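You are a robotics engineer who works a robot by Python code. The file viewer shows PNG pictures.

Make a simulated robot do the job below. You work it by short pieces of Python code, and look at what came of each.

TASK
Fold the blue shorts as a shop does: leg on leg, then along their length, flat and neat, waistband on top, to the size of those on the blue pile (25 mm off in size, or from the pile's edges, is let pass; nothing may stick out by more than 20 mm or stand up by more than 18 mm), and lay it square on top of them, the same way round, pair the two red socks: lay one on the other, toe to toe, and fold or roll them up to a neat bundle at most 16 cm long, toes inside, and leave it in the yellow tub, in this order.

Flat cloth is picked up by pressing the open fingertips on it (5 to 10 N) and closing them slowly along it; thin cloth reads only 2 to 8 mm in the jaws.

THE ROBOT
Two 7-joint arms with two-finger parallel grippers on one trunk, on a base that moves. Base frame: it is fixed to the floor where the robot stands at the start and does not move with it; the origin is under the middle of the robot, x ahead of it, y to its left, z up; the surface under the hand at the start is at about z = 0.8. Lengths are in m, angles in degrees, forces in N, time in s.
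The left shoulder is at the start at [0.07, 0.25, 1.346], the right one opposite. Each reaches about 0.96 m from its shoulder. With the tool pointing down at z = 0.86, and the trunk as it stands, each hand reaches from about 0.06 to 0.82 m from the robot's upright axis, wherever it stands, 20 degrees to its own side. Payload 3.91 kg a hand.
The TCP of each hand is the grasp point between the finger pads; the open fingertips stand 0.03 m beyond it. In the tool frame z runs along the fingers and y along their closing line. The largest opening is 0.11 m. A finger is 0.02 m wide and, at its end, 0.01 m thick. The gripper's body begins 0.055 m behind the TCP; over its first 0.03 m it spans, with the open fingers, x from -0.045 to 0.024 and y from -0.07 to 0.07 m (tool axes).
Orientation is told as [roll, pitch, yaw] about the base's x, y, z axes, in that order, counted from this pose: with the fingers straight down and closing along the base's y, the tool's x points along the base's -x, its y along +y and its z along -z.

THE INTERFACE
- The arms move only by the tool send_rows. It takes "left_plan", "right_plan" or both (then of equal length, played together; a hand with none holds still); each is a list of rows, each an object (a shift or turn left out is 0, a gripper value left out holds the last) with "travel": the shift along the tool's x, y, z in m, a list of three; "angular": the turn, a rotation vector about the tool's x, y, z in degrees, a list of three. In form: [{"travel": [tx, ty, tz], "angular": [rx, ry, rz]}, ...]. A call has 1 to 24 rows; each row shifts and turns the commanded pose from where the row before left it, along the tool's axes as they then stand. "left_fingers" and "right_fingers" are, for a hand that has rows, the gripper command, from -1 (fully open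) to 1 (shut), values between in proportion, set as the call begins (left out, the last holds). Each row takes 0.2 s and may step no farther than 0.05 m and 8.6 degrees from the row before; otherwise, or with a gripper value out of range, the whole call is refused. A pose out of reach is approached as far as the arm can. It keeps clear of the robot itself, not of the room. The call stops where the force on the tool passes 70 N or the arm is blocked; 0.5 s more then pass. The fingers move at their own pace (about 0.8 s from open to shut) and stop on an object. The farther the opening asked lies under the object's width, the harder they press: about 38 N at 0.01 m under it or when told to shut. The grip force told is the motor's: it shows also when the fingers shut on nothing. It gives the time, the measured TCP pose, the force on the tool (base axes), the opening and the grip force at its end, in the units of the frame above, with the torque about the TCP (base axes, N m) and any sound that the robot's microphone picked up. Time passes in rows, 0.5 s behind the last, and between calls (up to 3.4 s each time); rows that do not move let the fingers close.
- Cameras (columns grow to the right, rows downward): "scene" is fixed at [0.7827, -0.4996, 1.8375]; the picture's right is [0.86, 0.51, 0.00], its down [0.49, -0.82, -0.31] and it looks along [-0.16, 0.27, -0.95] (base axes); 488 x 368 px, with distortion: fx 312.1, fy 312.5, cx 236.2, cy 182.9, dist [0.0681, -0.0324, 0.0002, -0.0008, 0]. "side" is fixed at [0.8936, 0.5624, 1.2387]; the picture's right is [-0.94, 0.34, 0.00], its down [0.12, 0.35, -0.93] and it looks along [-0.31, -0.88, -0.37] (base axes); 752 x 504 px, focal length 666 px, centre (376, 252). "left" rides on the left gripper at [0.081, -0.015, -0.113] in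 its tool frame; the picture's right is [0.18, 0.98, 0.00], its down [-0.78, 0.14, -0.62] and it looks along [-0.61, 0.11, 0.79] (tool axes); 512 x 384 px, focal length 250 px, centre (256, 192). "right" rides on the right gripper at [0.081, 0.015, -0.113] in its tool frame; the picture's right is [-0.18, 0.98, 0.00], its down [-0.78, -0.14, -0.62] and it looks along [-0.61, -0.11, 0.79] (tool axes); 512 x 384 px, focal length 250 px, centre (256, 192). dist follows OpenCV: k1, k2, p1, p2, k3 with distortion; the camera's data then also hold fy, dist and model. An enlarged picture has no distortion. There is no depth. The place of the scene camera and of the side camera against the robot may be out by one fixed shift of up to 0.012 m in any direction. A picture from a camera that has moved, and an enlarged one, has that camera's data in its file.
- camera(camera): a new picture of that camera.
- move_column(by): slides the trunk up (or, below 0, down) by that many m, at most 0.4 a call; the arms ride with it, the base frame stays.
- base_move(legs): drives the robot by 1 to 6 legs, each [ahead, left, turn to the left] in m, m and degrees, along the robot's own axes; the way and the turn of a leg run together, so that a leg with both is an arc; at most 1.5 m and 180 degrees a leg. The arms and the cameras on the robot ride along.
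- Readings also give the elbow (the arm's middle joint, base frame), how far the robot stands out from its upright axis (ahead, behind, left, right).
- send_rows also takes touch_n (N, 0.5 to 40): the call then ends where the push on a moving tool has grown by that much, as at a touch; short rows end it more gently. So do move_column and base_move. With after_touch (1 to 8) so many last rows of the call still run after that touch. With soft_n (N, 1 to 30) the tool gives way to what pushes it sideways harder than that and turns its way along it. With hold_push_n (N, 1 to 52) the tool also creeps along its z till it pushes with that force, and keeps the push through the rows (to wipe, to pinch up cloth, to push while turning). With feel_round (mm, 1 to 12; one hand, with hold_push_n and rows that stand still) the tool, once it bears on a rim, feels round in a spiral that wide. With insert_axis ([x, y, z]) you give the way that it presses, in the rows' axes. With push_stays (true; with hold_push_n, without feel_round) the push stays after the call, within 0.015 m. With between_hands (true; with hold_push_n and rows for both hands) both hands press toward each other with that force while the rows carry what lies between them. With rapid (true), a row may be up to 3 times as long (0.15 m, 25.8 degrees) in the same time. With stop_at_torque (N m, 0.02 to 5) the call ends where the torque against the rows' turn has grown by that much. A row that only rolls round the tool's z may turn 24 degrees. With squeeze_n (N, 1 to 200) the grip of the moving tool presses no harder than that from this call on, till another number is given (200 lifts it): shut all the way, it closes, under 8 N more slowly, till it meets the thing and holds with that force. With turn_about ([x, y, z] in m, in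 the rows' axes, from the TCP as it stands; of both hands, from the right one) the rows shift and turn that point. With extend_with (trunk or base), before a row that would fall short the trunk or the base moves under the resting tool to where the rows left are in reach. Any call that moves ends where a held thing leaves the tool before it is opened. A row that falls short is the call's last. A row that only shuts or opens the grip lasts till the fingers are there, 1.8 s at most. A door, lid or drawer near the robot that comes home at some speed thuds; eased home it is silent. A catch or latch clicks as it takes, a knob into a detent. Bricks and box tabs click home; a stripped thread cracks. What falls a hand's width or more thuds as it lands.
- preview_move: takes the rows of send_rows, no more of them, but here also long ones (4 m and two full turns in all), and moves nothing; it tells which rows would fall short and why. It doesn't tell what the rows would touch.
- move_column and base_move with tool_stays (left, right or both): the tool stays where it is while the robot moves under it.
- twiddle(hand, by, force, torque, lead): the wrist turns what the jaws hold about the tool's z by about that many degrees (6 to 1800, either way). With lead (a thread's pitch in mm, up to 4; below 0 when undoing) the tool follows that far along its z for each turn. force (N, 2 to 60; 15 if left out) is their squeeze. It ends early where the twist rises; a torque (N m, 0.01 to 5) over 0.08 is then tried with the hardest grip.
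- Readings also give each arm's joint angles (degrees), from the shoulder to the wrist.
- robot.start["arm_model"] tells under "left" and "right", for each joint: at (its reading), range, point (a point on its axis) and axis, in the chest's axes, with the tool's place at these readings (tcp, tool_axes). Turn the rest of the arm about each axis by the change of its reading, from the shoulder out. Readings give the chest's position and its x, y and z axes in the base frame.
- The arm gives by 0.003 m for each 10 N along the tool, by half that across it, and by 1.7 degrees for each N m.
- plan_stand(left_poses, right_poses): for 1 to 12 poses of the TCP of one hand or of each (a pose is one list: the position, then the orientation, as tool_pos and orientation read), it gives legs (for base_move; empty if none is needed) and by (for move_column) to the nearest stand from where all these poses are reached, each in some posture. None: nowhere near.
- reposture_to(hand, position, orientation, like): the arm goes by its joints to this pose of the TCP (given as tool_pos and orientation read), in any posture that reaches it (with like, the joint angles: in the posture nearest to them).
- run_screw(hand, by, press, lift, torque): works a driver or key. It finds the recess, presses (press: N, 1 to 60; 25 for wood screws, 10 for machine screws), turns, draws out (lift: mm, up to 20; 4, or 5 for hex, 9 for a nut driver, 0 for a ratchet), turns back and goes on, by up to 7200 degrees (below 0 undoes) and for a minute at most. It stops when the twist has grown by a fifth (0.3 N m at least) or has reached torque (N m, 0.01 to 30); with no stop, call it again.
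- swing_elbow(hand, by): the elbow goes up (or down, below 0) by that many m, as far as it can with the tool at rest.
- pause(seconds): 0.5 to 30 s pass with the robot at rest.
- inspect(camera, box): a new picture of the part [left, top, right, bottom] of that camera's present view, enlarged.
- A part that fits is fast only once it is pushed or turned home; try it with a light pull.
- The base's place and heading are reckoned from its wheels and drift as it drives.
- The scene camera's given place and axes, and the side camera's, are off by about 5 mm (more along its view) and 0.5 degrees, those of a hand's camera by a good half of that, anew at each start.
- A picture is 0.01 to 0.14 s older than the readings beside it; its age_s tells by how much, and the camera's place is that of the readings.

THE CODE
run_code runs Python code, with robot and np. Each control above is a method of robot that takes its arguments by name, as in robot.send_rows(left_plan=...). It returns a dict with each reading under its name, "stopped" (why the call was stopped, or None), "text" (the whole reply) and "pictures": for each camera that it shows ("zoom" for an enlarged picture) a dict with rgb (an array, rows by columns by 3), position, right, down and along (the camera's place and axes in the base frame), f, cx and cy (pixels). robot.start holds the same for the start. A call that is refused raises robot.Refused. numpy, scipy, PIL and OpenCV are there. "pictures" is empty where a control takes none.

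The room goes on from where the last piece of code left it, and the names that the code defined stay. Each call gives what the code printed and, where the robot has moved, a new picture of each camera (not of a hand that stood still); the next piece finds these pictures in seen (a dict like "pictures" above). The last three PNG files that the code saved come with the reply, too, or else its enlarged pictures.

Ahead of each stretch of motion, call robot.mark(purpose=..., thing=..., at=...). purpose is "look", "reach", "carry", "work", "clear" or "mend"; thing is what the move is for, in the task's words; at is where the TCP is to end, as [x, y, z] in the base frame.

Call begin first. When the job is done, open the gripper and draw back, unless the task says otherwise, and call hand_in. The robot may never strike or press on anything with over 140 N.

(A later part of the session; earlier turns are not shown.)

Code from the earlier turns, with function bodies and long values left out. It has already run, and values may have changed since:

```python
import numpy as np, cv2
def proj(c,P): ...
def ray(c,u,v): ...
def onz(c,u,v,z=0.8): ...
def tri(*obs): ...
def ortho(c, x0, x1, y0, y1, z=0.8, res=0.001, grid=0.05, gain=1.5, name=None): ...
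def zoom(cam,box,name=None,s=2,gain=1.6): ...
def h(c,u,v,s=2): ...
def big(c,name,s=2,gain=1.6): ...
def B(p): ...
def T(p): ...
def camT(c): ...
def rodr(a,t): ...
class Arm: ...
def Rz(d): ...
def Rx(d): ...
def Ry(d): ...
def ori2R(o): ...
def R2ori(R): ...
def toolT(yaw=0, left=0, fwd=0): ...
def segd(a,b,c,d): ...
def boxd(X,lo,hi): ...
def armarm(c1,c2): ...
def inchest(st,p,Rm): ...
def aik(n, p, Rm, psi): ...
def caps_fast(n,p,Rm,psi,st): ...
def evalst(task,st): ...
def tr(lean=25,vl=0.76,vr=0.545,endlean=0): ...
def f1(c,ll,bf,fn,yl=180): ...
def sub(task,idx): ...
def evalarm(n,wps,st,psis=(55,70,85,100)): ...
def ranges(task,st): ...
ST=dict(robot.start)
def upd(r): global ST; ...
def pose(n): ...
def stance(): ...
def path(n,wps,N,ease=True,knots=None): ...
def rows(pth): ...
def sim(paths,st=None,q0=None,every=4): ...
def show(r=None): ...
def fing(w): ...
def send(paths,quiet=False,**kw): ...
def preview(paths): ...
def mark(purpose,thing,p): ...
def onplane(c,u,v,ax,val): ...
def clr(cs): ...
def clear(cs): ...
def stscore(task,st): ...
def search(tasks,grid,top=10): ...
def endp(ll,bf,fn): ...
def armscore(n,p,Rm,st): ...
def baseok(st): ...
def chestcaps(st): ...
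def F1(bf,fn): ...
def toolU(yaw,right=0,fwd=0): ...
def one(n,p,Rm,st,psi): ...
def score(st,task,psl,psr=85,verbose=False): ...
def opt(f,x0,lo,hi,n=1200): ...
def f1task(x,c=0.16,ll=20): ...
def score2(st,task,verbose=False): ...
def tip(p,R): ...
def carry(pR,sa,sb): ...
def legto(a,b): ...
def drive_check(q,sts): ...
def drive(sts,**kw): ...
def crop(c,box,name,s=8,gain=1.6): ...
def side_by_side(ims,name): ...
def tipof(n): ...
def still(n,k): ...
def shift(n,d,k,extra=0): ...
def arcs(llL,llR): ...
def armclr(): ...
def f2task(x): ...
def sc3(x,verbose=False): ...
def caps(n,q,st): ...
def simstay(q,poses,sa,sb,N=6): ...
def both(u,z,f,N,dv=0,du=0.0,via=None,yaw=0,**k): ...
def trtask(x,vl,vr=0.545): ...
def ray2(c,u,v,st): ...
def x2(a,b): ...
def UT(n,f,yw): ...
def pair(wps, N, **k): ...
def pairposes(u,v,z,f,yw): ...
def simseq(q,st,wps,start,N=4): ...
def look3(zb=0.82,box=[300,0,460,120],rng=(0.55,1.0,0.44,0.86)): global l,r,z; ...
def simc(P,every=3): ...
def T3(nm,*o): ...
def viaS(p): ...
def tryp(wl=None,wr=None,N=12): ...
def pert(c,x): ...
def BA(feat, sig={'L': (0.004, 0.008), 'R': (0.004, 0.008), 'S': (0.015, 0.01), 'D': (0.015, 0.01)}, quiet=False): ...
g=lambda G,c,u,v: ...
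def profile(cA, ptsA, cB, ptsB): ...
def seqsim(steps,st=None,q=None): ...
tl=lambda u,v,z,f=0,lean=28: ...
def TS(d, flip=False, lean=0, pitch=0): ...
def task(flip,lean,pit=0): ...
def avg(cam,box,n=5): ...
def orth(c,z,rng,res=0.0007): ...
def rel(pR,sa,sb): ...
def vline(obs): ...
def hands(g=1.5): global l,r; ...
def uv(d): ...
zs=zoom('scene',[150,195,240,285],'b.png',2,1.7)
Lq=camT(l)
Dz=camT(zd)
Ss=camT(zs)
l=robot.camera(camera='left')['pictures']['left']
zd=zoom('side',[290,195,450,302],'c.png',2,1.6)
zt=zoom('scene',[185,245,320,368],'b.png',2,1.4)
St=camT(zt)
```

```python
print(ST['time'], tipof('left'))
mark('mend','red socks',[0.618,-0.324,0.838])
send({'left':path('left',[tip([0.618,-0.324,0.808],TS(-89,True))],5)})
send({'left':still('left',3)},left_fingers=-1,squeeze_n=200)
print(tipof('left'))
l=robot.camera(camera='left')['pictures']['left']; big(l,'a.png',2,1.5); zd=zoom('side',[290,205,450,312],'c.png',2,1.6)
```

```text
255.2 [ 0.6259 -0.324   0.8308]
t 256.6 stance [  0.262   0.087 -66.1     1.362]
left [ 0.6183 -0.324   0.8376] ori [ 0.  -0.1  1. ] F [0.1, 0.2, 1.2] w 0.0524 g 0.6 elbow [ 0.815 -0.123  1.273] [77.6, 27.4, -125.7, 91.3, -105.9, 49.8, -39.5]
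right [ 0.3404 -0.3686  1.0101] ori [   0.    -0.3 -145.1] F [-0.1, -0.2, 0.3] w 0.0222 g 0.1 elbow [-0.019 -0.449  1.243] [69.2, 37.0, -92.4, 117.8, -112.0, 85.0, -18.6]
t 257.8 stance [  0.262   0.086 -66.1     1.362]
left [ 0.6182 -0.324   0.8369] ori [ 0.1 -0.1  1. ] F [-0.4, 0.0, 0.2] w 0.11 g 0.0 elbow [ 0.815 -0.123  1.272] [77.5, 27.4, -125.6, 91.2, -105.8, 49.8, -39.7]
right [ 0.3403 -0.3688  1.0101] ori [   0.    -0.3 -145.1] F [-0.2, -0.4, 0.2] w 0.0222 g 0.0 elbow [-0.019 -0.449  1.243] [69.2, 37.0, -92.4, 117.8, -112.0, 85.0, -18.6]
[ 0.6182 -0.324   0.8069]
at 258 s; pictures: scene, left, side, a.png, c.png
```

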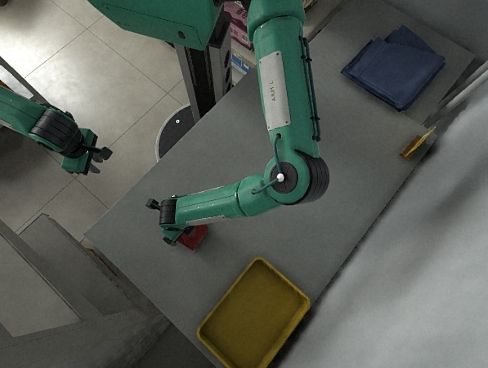

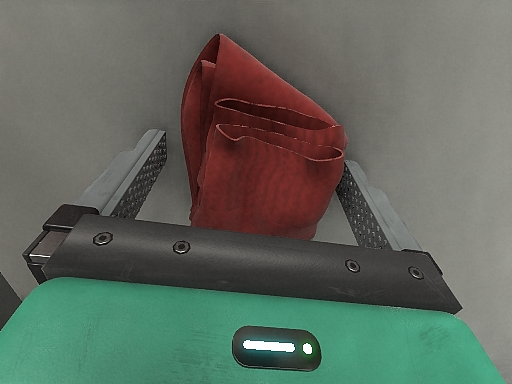

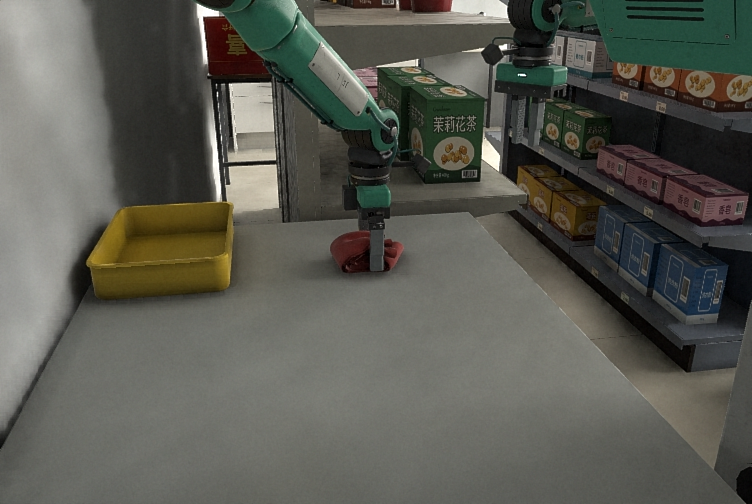

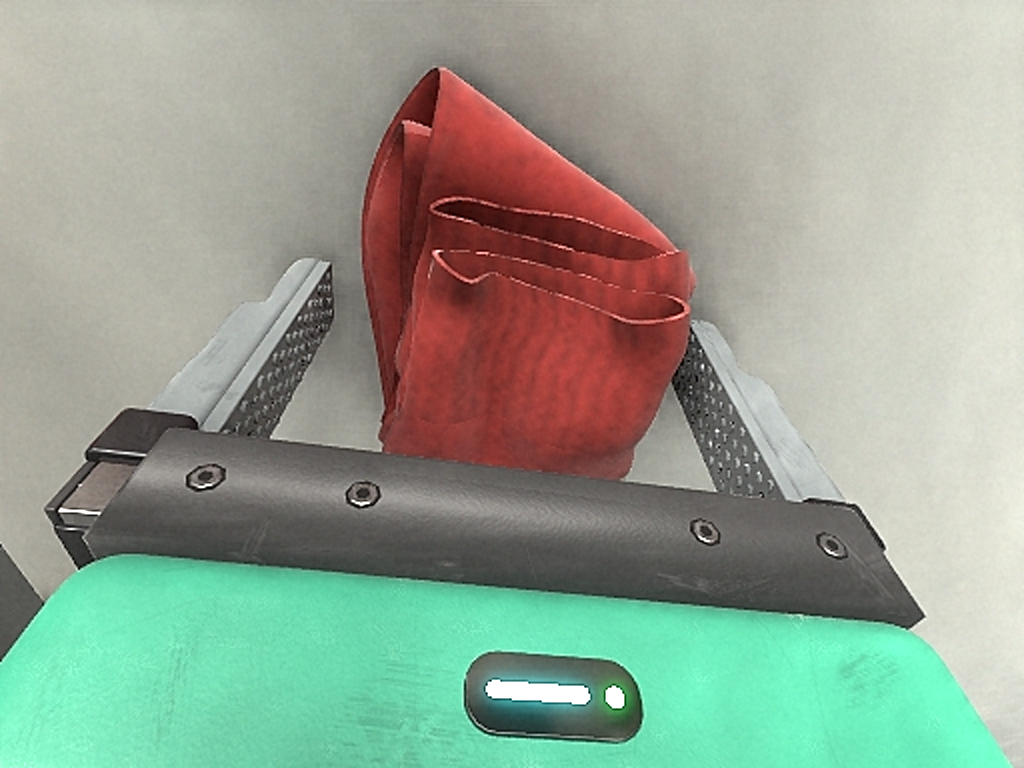

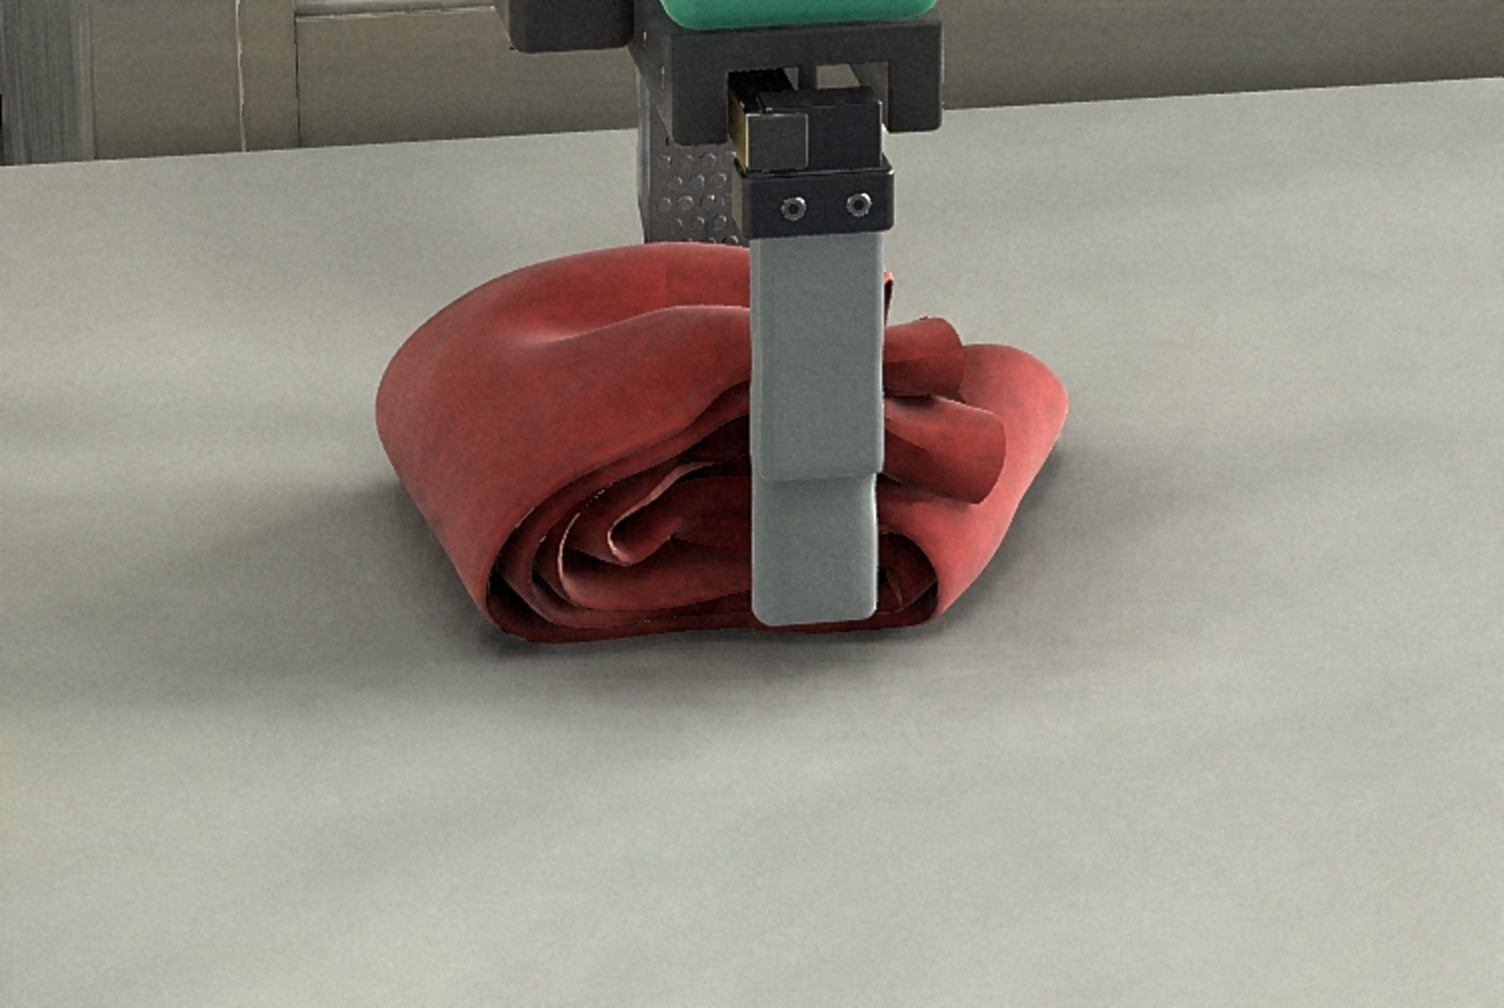

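```python
mark('mend','red socks',[0.675,-0.317,0.885])
PL=path('left',[tip([0.62,-0.323,0.855],TS(-87,True)),tip([0.635,-0.32,0.878],TS(-60,True,0,3)),tip([0.655,-0.318,0.878],TS(-15,True,0,14)),tip([0.665,-0.317,0.862],TS(4,True,0,19))],19)
simc({'left':PL},5); preview({'left':PL})
send({'left':PL[:8]},quiet=True)
PL2=path('left',[tip([0.655,-0.318,0.878],TS(-15,True,0,14)),tip([0.665,-0.317,0.862],TS(4,True,0,19))],13)
send({'left':PL2},left_fingers=fing(0.054))
print(tipof('left'))
l=robot.camera(camera='left')['pictures']['left']; big(l,'a.png',2,1.5); zd=zoom('side',[270,195,430,302],'c.png',2,1.6)
zs=zoom('scene',[150,195,240,285],'b.png',2,1.7)
```

```text
0 | l e0.000 el[ 0.81 -0.13  1.27] 0.180 wall q[  77   27 -126   90 -105   50  -40] | r e0.000 el[-0.02 -0.45  1.25] 0.144 Rshelf q[  69   37  -92  118 -112   85  -19] aa 0.150
 5 | l e0.000 el[ 0.84 -0.11  1.31] 0.157 wall q[  83   32 -123   97 -100   56  -25] | r e0.000 el[-0.02 -0.45  1.25] 0.144 Rshelf q[  69   37  -92  118 -112   85  -19] aa 0.123
10 | l e0.000 el[ 0.85 -0.09  1.3 ] 0.144 wall q[  81   35 -119   94  -93   56   -7] | r e0.000 el[-0.02 -0.45  1.25] 0.144 Rshelf q[  69   37  -92  118 -112   85  -19] aa 0.176
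15 | l e0.000 el[ 0.86 -0.06  1.29] 0.130 wall q[  79   39 -116   92  -84   54   11] | r e0.000 el[-0.02 -0.45  1.25] 0.144 Rshelf q[  69   37  -92  118 -112   85  -19] aa 0.197
19 | l e0.000 el[ 0.87 -0.04  1.28] 0.121 wall q[  75   43 -114   90  -82   48   21] | r e0.000 el[-0.02 -0.45  1.25] 0.144 Rshelf q[  69   37  -92  118 -112   85  -19] aa 0.220
left_plan max step 0.029 m 5.9 deg
every row is in reach
t 263.4 stance [  0.263   0.087 -66.1     1.362]
left [ 0.6746 -0.3163  0.891 ] ori [19.  -0.2 93.7] F [-0.7, 0.3, 0.2] w 0.0537 g 0.0 elbow [ 0.873 -0.035  1.28 ] [76.1, 42.9, -114.6, 91.2, -81.9, 47.7, 21.2]
right [ 0.3407 -0.3684  1.0104] ori [   0.    -0.3 -145.1] F [-0.2, -0.1, 0.2] w 0.0222 g 0.1 elbow [-0.019 -0.449  1.243] [69.2, 37.0, -92.4, 117.8, -112.0, 85.0, -18.7]
[ 0.6648 -0.3168  0.8626]
at 263 s; pictures: scene, left, side, a.png, c.png, b.png
```

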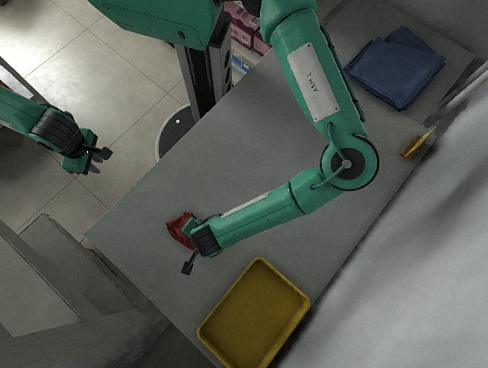

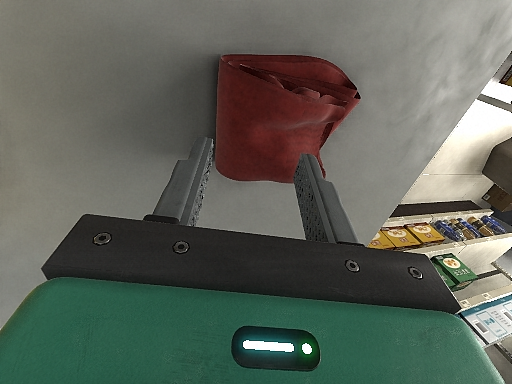

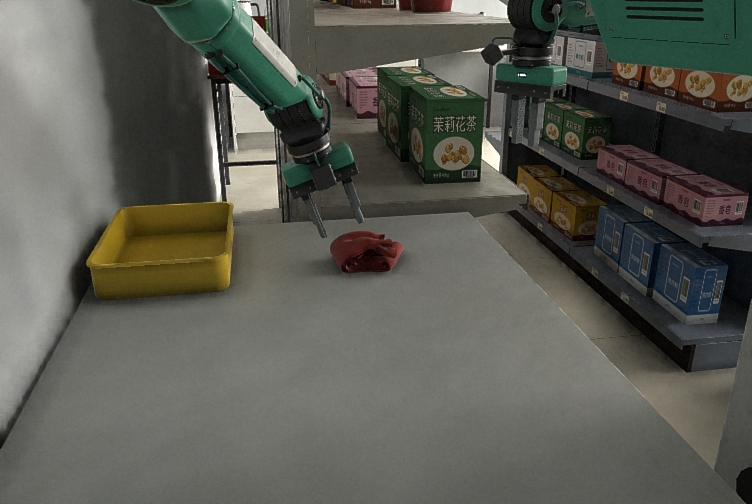

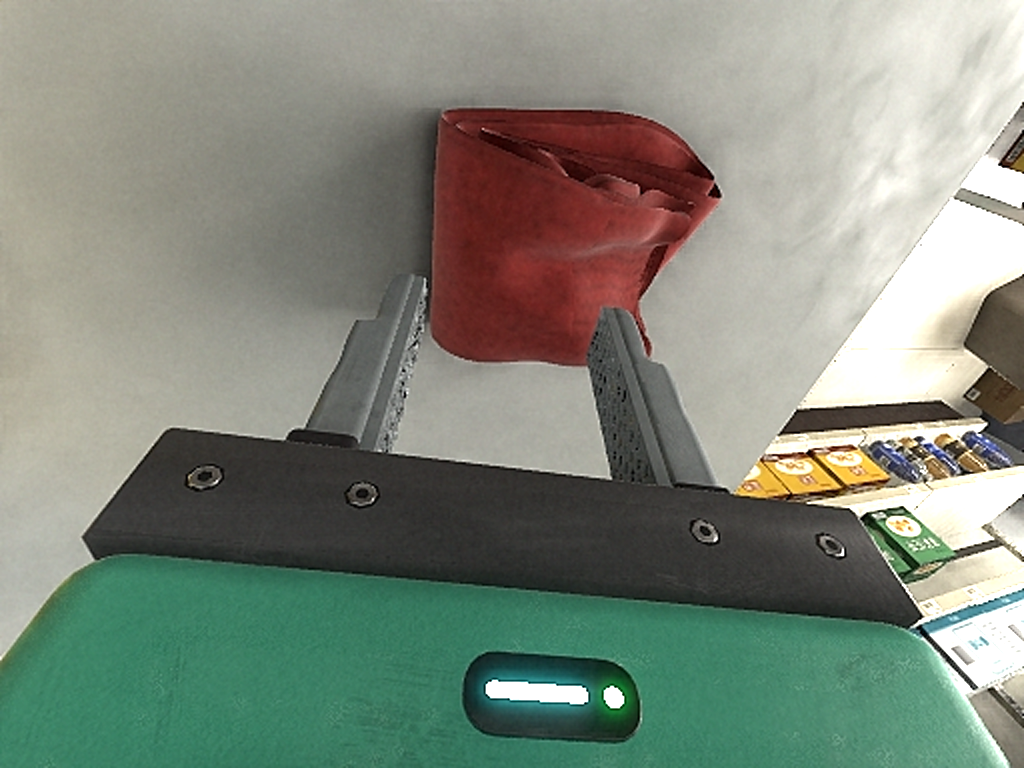

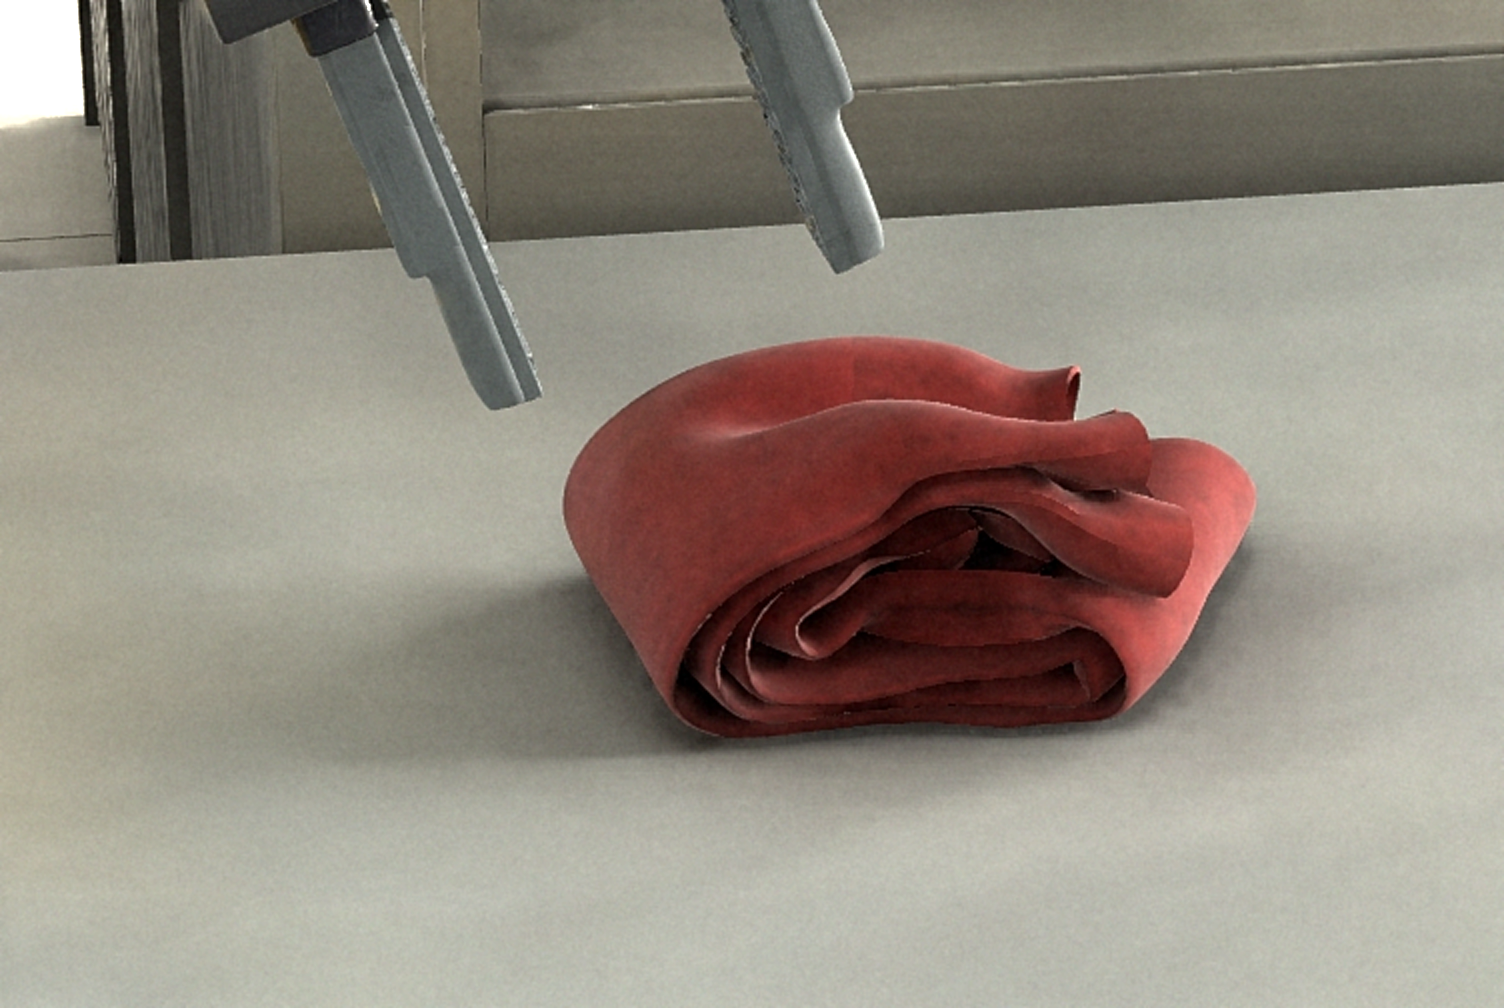

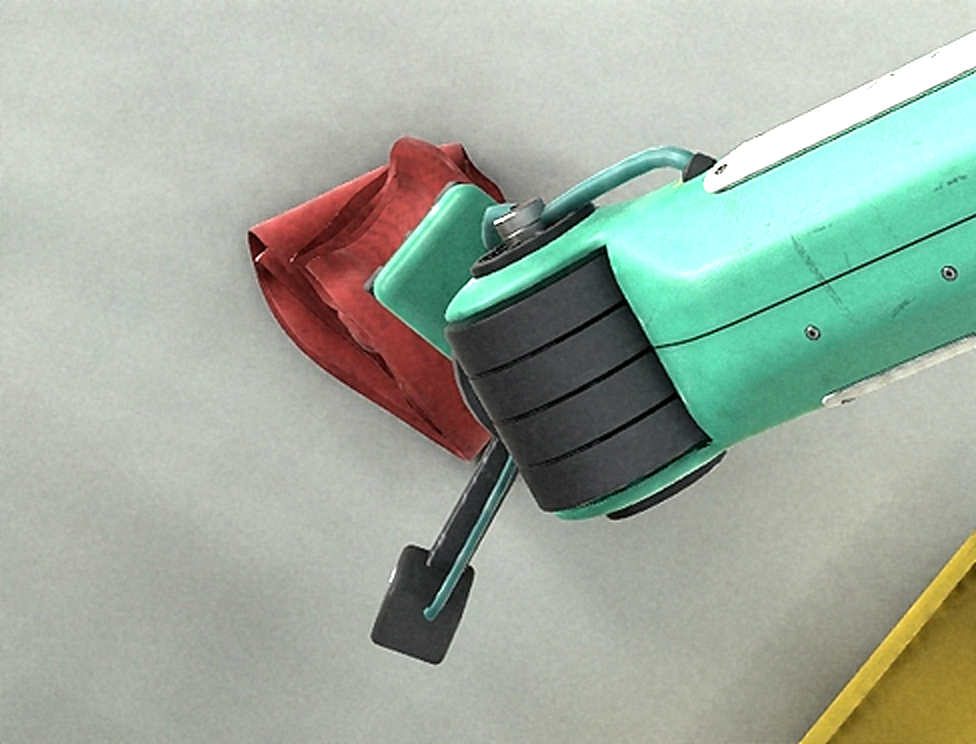

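```python
Lq=camT(l)
sp=[onz(Lq,p[0]/2,p[1]/2,0.815) for p in [(440,120),(433,230),(431,330)]]; print(np.round(sp,4))
ua=sp[1][0]; cx=ua+0.009-0.0254; print(cx)
mark('reach','red socks',[cx+0.01,-0.317,0.837])
send({'left':path('left',[tip([cx+0.006,-0.317,0.835],TS(4,True,0,19)),tip([cx+0.002,-0.317,0.817],TS(4,True,0,19))],6)})
send({'left':shift('left',[0,0,-0.003],2,4)},hold_push_n=7)
print(tipof('left'))
l=robot.camera(camera='left')['pictures']['left']; big(l,'a.png',2,1.5); zd=zoom('side',[270,195,430,302],'c.png',2,1.6)
```

```text
[[ 0.684  -0.3599  0.815 ]
 [ 0.6807 -0.3227  0.815 ]
 [ 0.675  -0.2786  0.815 ]]
0.6643319970073087
t 265.1 stance [  0.263   0.087 -66.1     1.362]
left [ 0.6761 -0.3166  0.8447] ori [18.7  0.2 94.3] F [-0.5, 0.1, 0.4] w 0.0537 g 0.0 elbow [ 0.862 -0.043  1.253] [71.3, 40.4, -114.5, 85.7, -82.5, 44.5, 19.0]
right [ 0.3407 -0.3683  1.0104] ori [   0.    -0.3 -145.1] F [-0.3, 0.0, 0.1] w 0.0222 g 0.0 elbow [-0.019 -0.449  1.243] [69.2, 37.0, -92.4, 117.8, -112.0, 85.0, -18.7]
t 266.4 stance [  0.262   0.087 -66.1     1.362]
left [ 0.6741 -0.3168  0.8373] ori [18.6  0.2 94.3] F [0.9, -0.5, 7.2] w 0.0537 g 0.0 elbow [ 0.859 -0.045  1.248] [70.5, 39.7, -114.5, 84.8, -82.7, 44.0, 18.9]
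right [ 0.3404 -0.3681  1.0104] ori [   0.    -0.3 -145.1] F [-0.3, 0.0, 0.2] w 0.0222 g 0.1 elbow [-0.019 -0.449  1.244] [69.2, 37.0, -92.4, 117.7, -112.0, 85.0, -18.7]
[ 0.6645 -0.3176  0.8089]
at 267 s; pictures: scene, left, side, a.png, c.png
```

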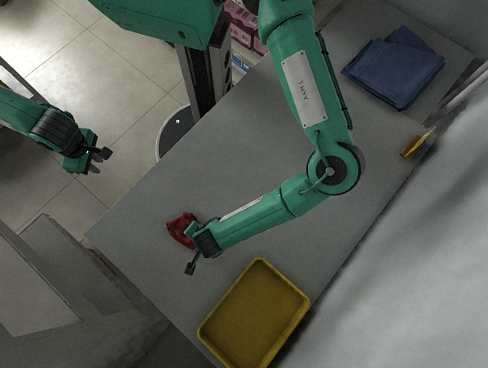

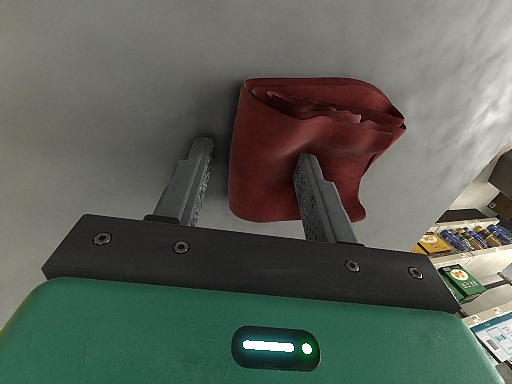

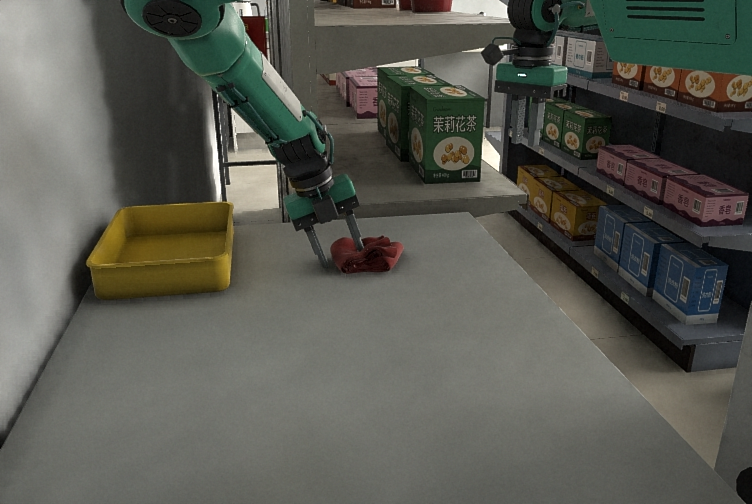

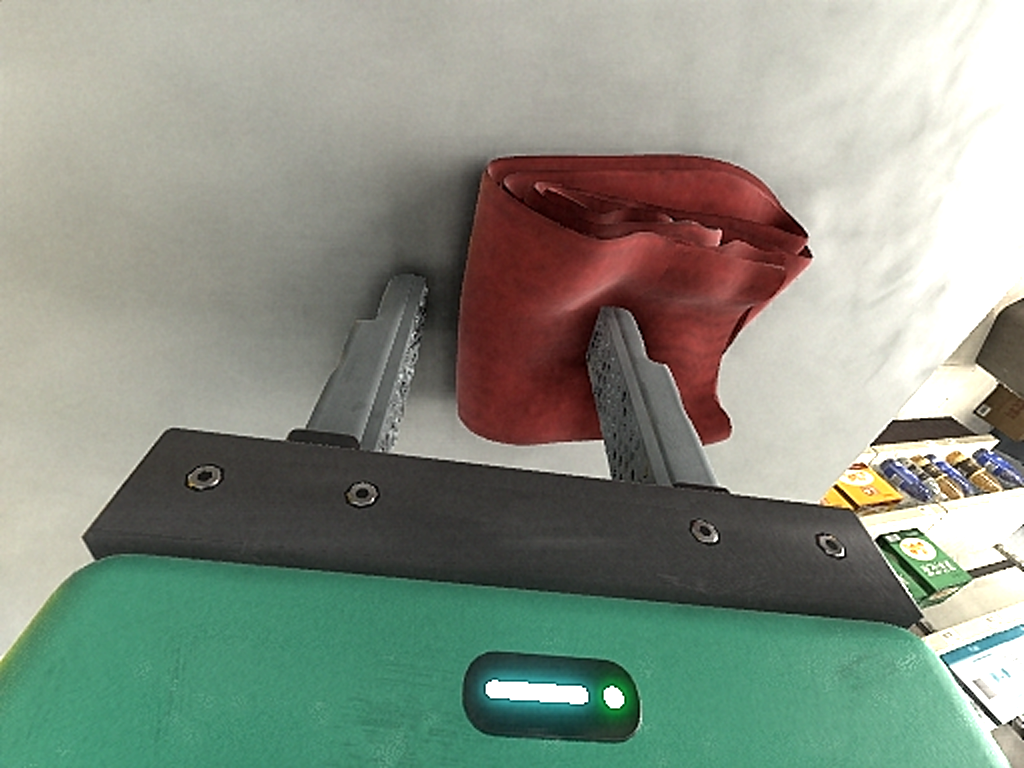

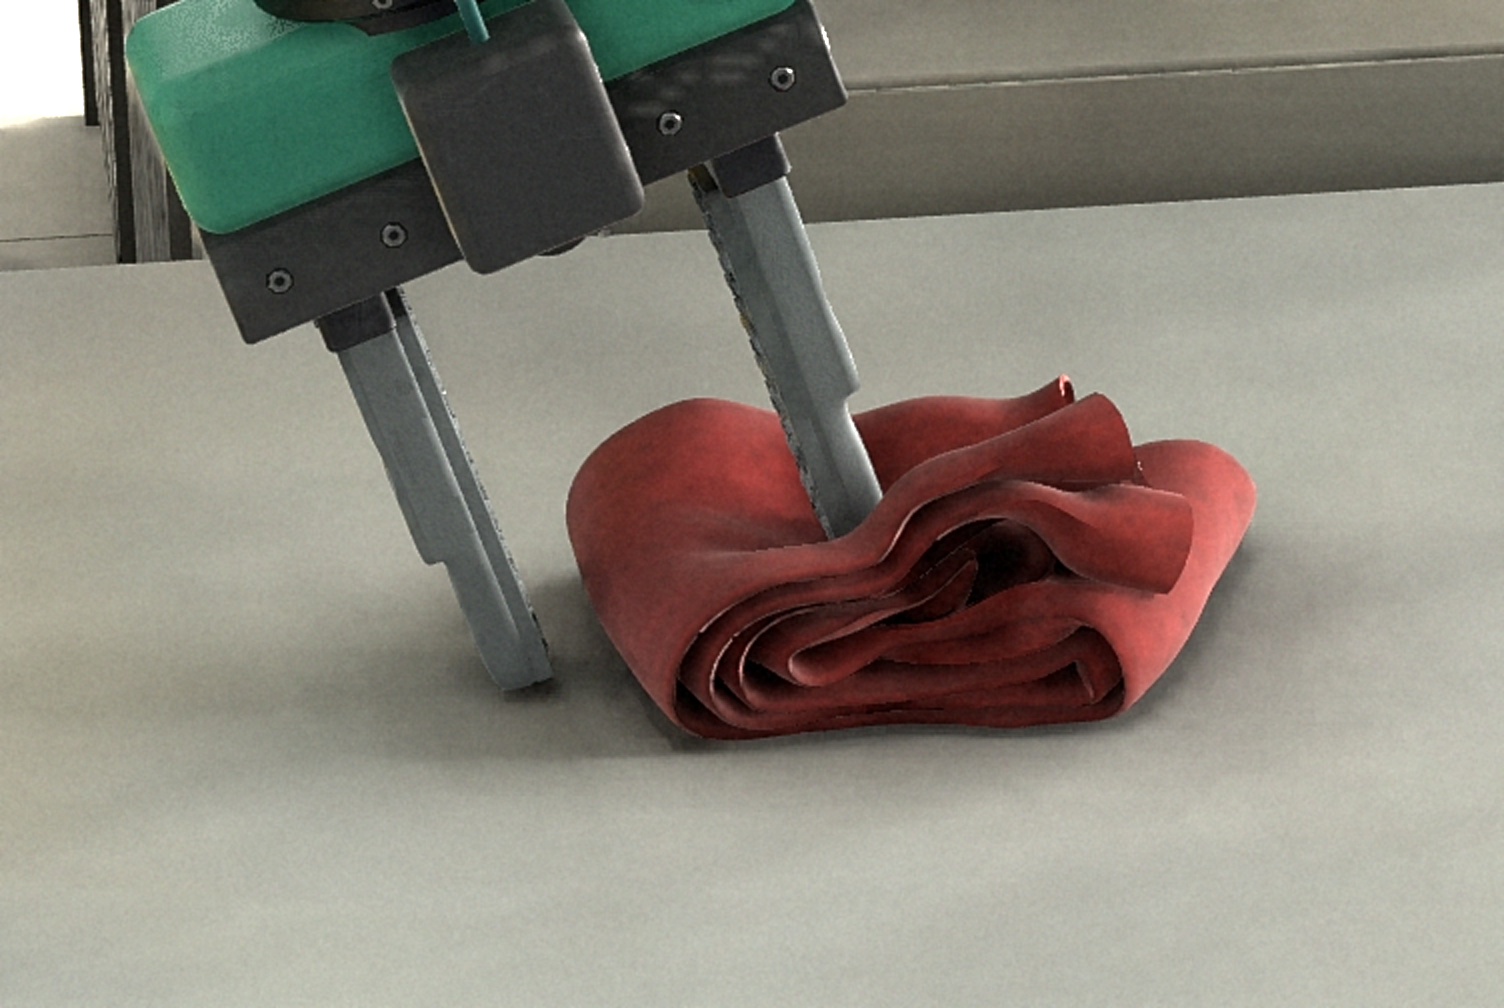

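```python
t0=tipof('left'); uin=t0[0]-0.0254
PL=[pose('left')]
for i in range(1,14):
    w=max(0.016,0.0537-0.0031*i); ta=np.interp(w,[0.016,0.02,0.03,0.04,0.0537],[32,30,25,21,18.6])
    du=uin+w/2*np.cos(np.radians(ta))-t0[0]
    PL.append(tip(t0+du*uv(4)-[0,0,0.0001*i],TS(4,True,0,ta)))
PL+=[PL[-1]]*3
send({'left':PL},hold_push_n=7,left_fingers=1,squeeze_n=7.5)
print(tipof('left'))
l=robot.camera(camera='left')['pictures']['left']; big(l,'a.png',2,1.5); zd=zoom('side',[270,195,430,302],'c.png',2,1.6)
```

```text
t 270.0 stance [  0.263   0.088 -66.1     1.362]
left [ 0.6626 -0.3181  0.8337] ori [32.3  0.2 94. ] F [1.7, 0.6, 7.3] w 0.0209 g 5.5 elbow [ 0.856 -0.023  1.214] [62.8, 41.2, -104.8, 79.0, -66.4, 47.0, -0.3]
right [ 0.3406 -0.3681  1.0105] ori [   0.    -0.3 -145.1] F [-0.3, -0.2, 0.1] w 0.0222 g 0.1 elbow [-0.019 -0.449  1.243] [69.2, 36.9, -92.4, 117.7, -112.0, 85.0, -18.7]
[ 0.6466 -0.3193  0.8083]
at 270 s; pictures: scene, left, side, a.png, c.png
```

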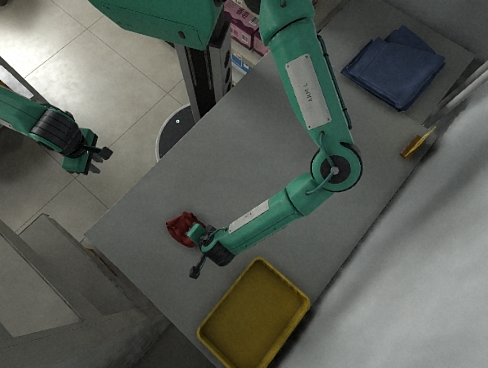

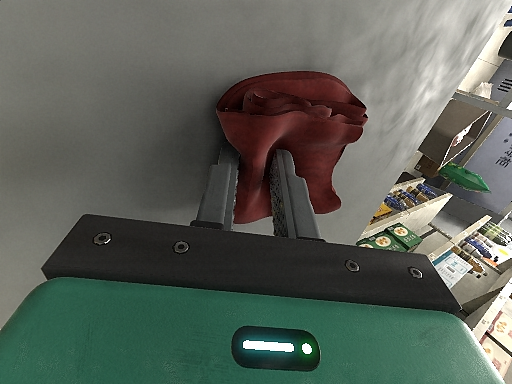

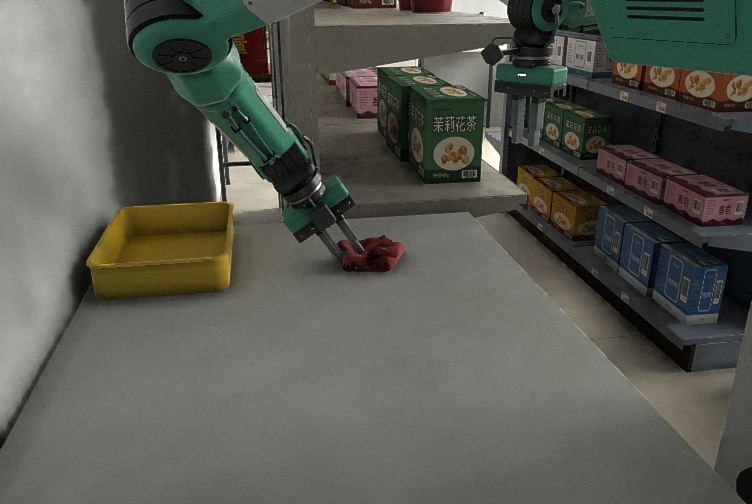

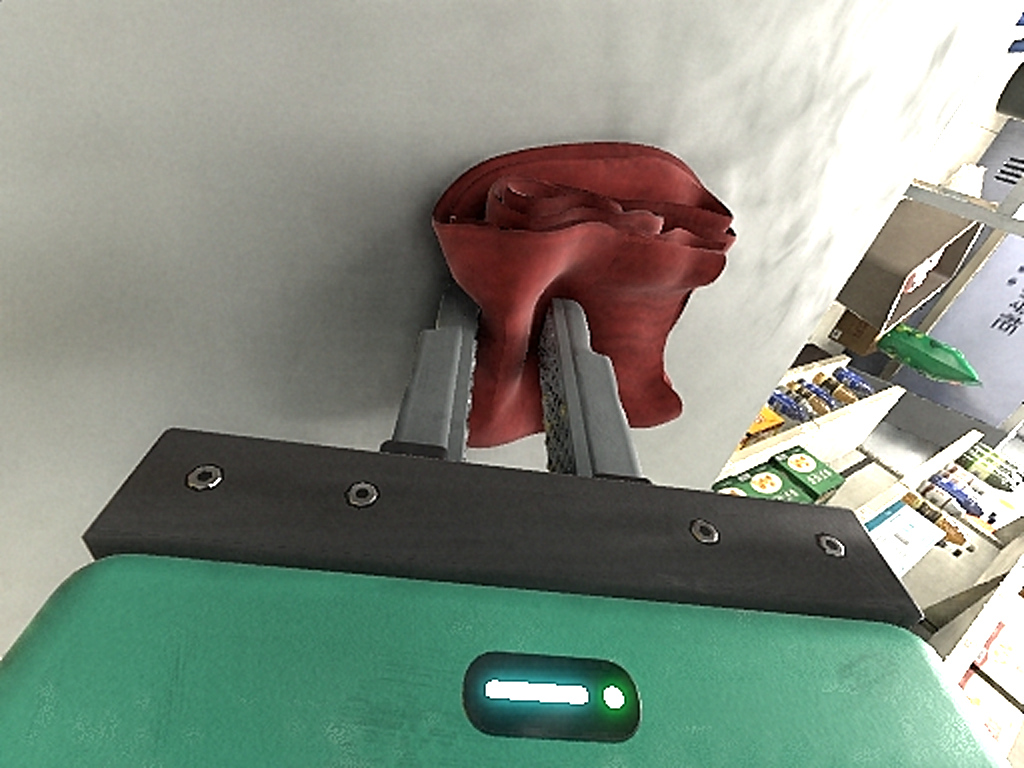

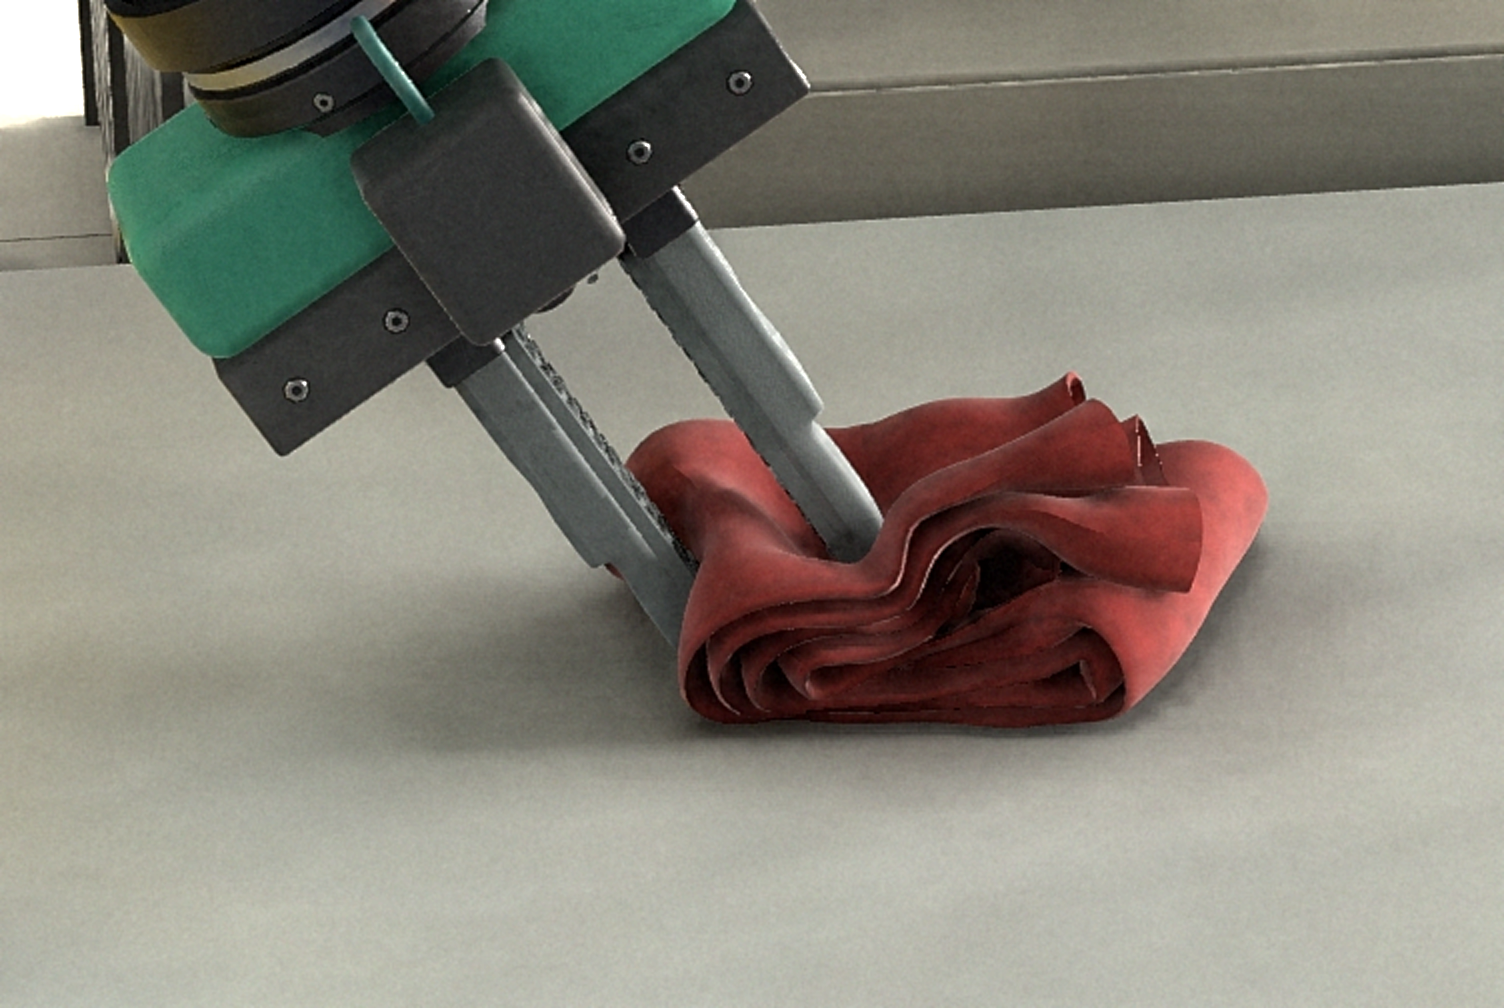

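```python
mark('carry','red socks',[0.68,-0.322,0.925])
t0=tipof('left')
send({'left':shift('left',[0,0,0.002],3)},left_fingers=1,squeeze_n=16)
send({'left':path('left',[tip([0.65,-0.32,0.85],TS(4,True,0,32)),tip([0.665,-0.322,0.905],TS(2,True,0,30))],9)})
print(tipof('left'))
l=robot.camera(camera='left')['pictures']['left']; big(l,'a.png',2,1.5); zd=zoom('side',[260,160,440,280],'c.png',2,1.6)
```

```text
t 270.8 stance [  0.262   0.087 -66.1     1.362]
left [ 0.6623 -0.3191  0.836 ] ori [32.4  0.2 94.1] F [0.7, 0.7, 7.1] w 0.0158 g 10.2 elbow [ 0.857 -0.023  1.215] [62.9, 41.2, -104.7, 79.2, -66.3, 47.2, -0.2]
right [ 0.3405 -0.3682  1.0104] ori [   0.    -0.3 -145.1] F [-0.2, -0.1, 0.2] w 0.0222 g 0.0 elbow [-0.019 -0.449  1.243] [69.2, 36.9, -92.4, 117.7, -112.0, 85.0, -18.7]
t 272.9 stance [  0.263   0.087 -66.1     1.362]
left [ 0.6797 -0.321   0.9285] ori [30.1 -0.1 91.9] F [-0.5, 0.3, -0.1] w 0.0121 g 14.6 elbow [ 0.883 -0.006  1.27 ] [72.3, 46.9, -104.7, 89.1, -69.1, 54.1, 6.7]
right [ 0.3408 -0.3683  1.0104] ori [  -0.1   -0.3 -145.1] F [-0.1, -0.1, 0.0] w 0.0222 g 0.0 elbow [-0.019 -0.449  1.243] [69.2, 37.0, -92.4, 117.8, -112.0, 85.0, -18.7]
[ 0.6646 -0.3215  0.9025]
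at 273 s; pictures: scene, left, side, a.png, c.png
```

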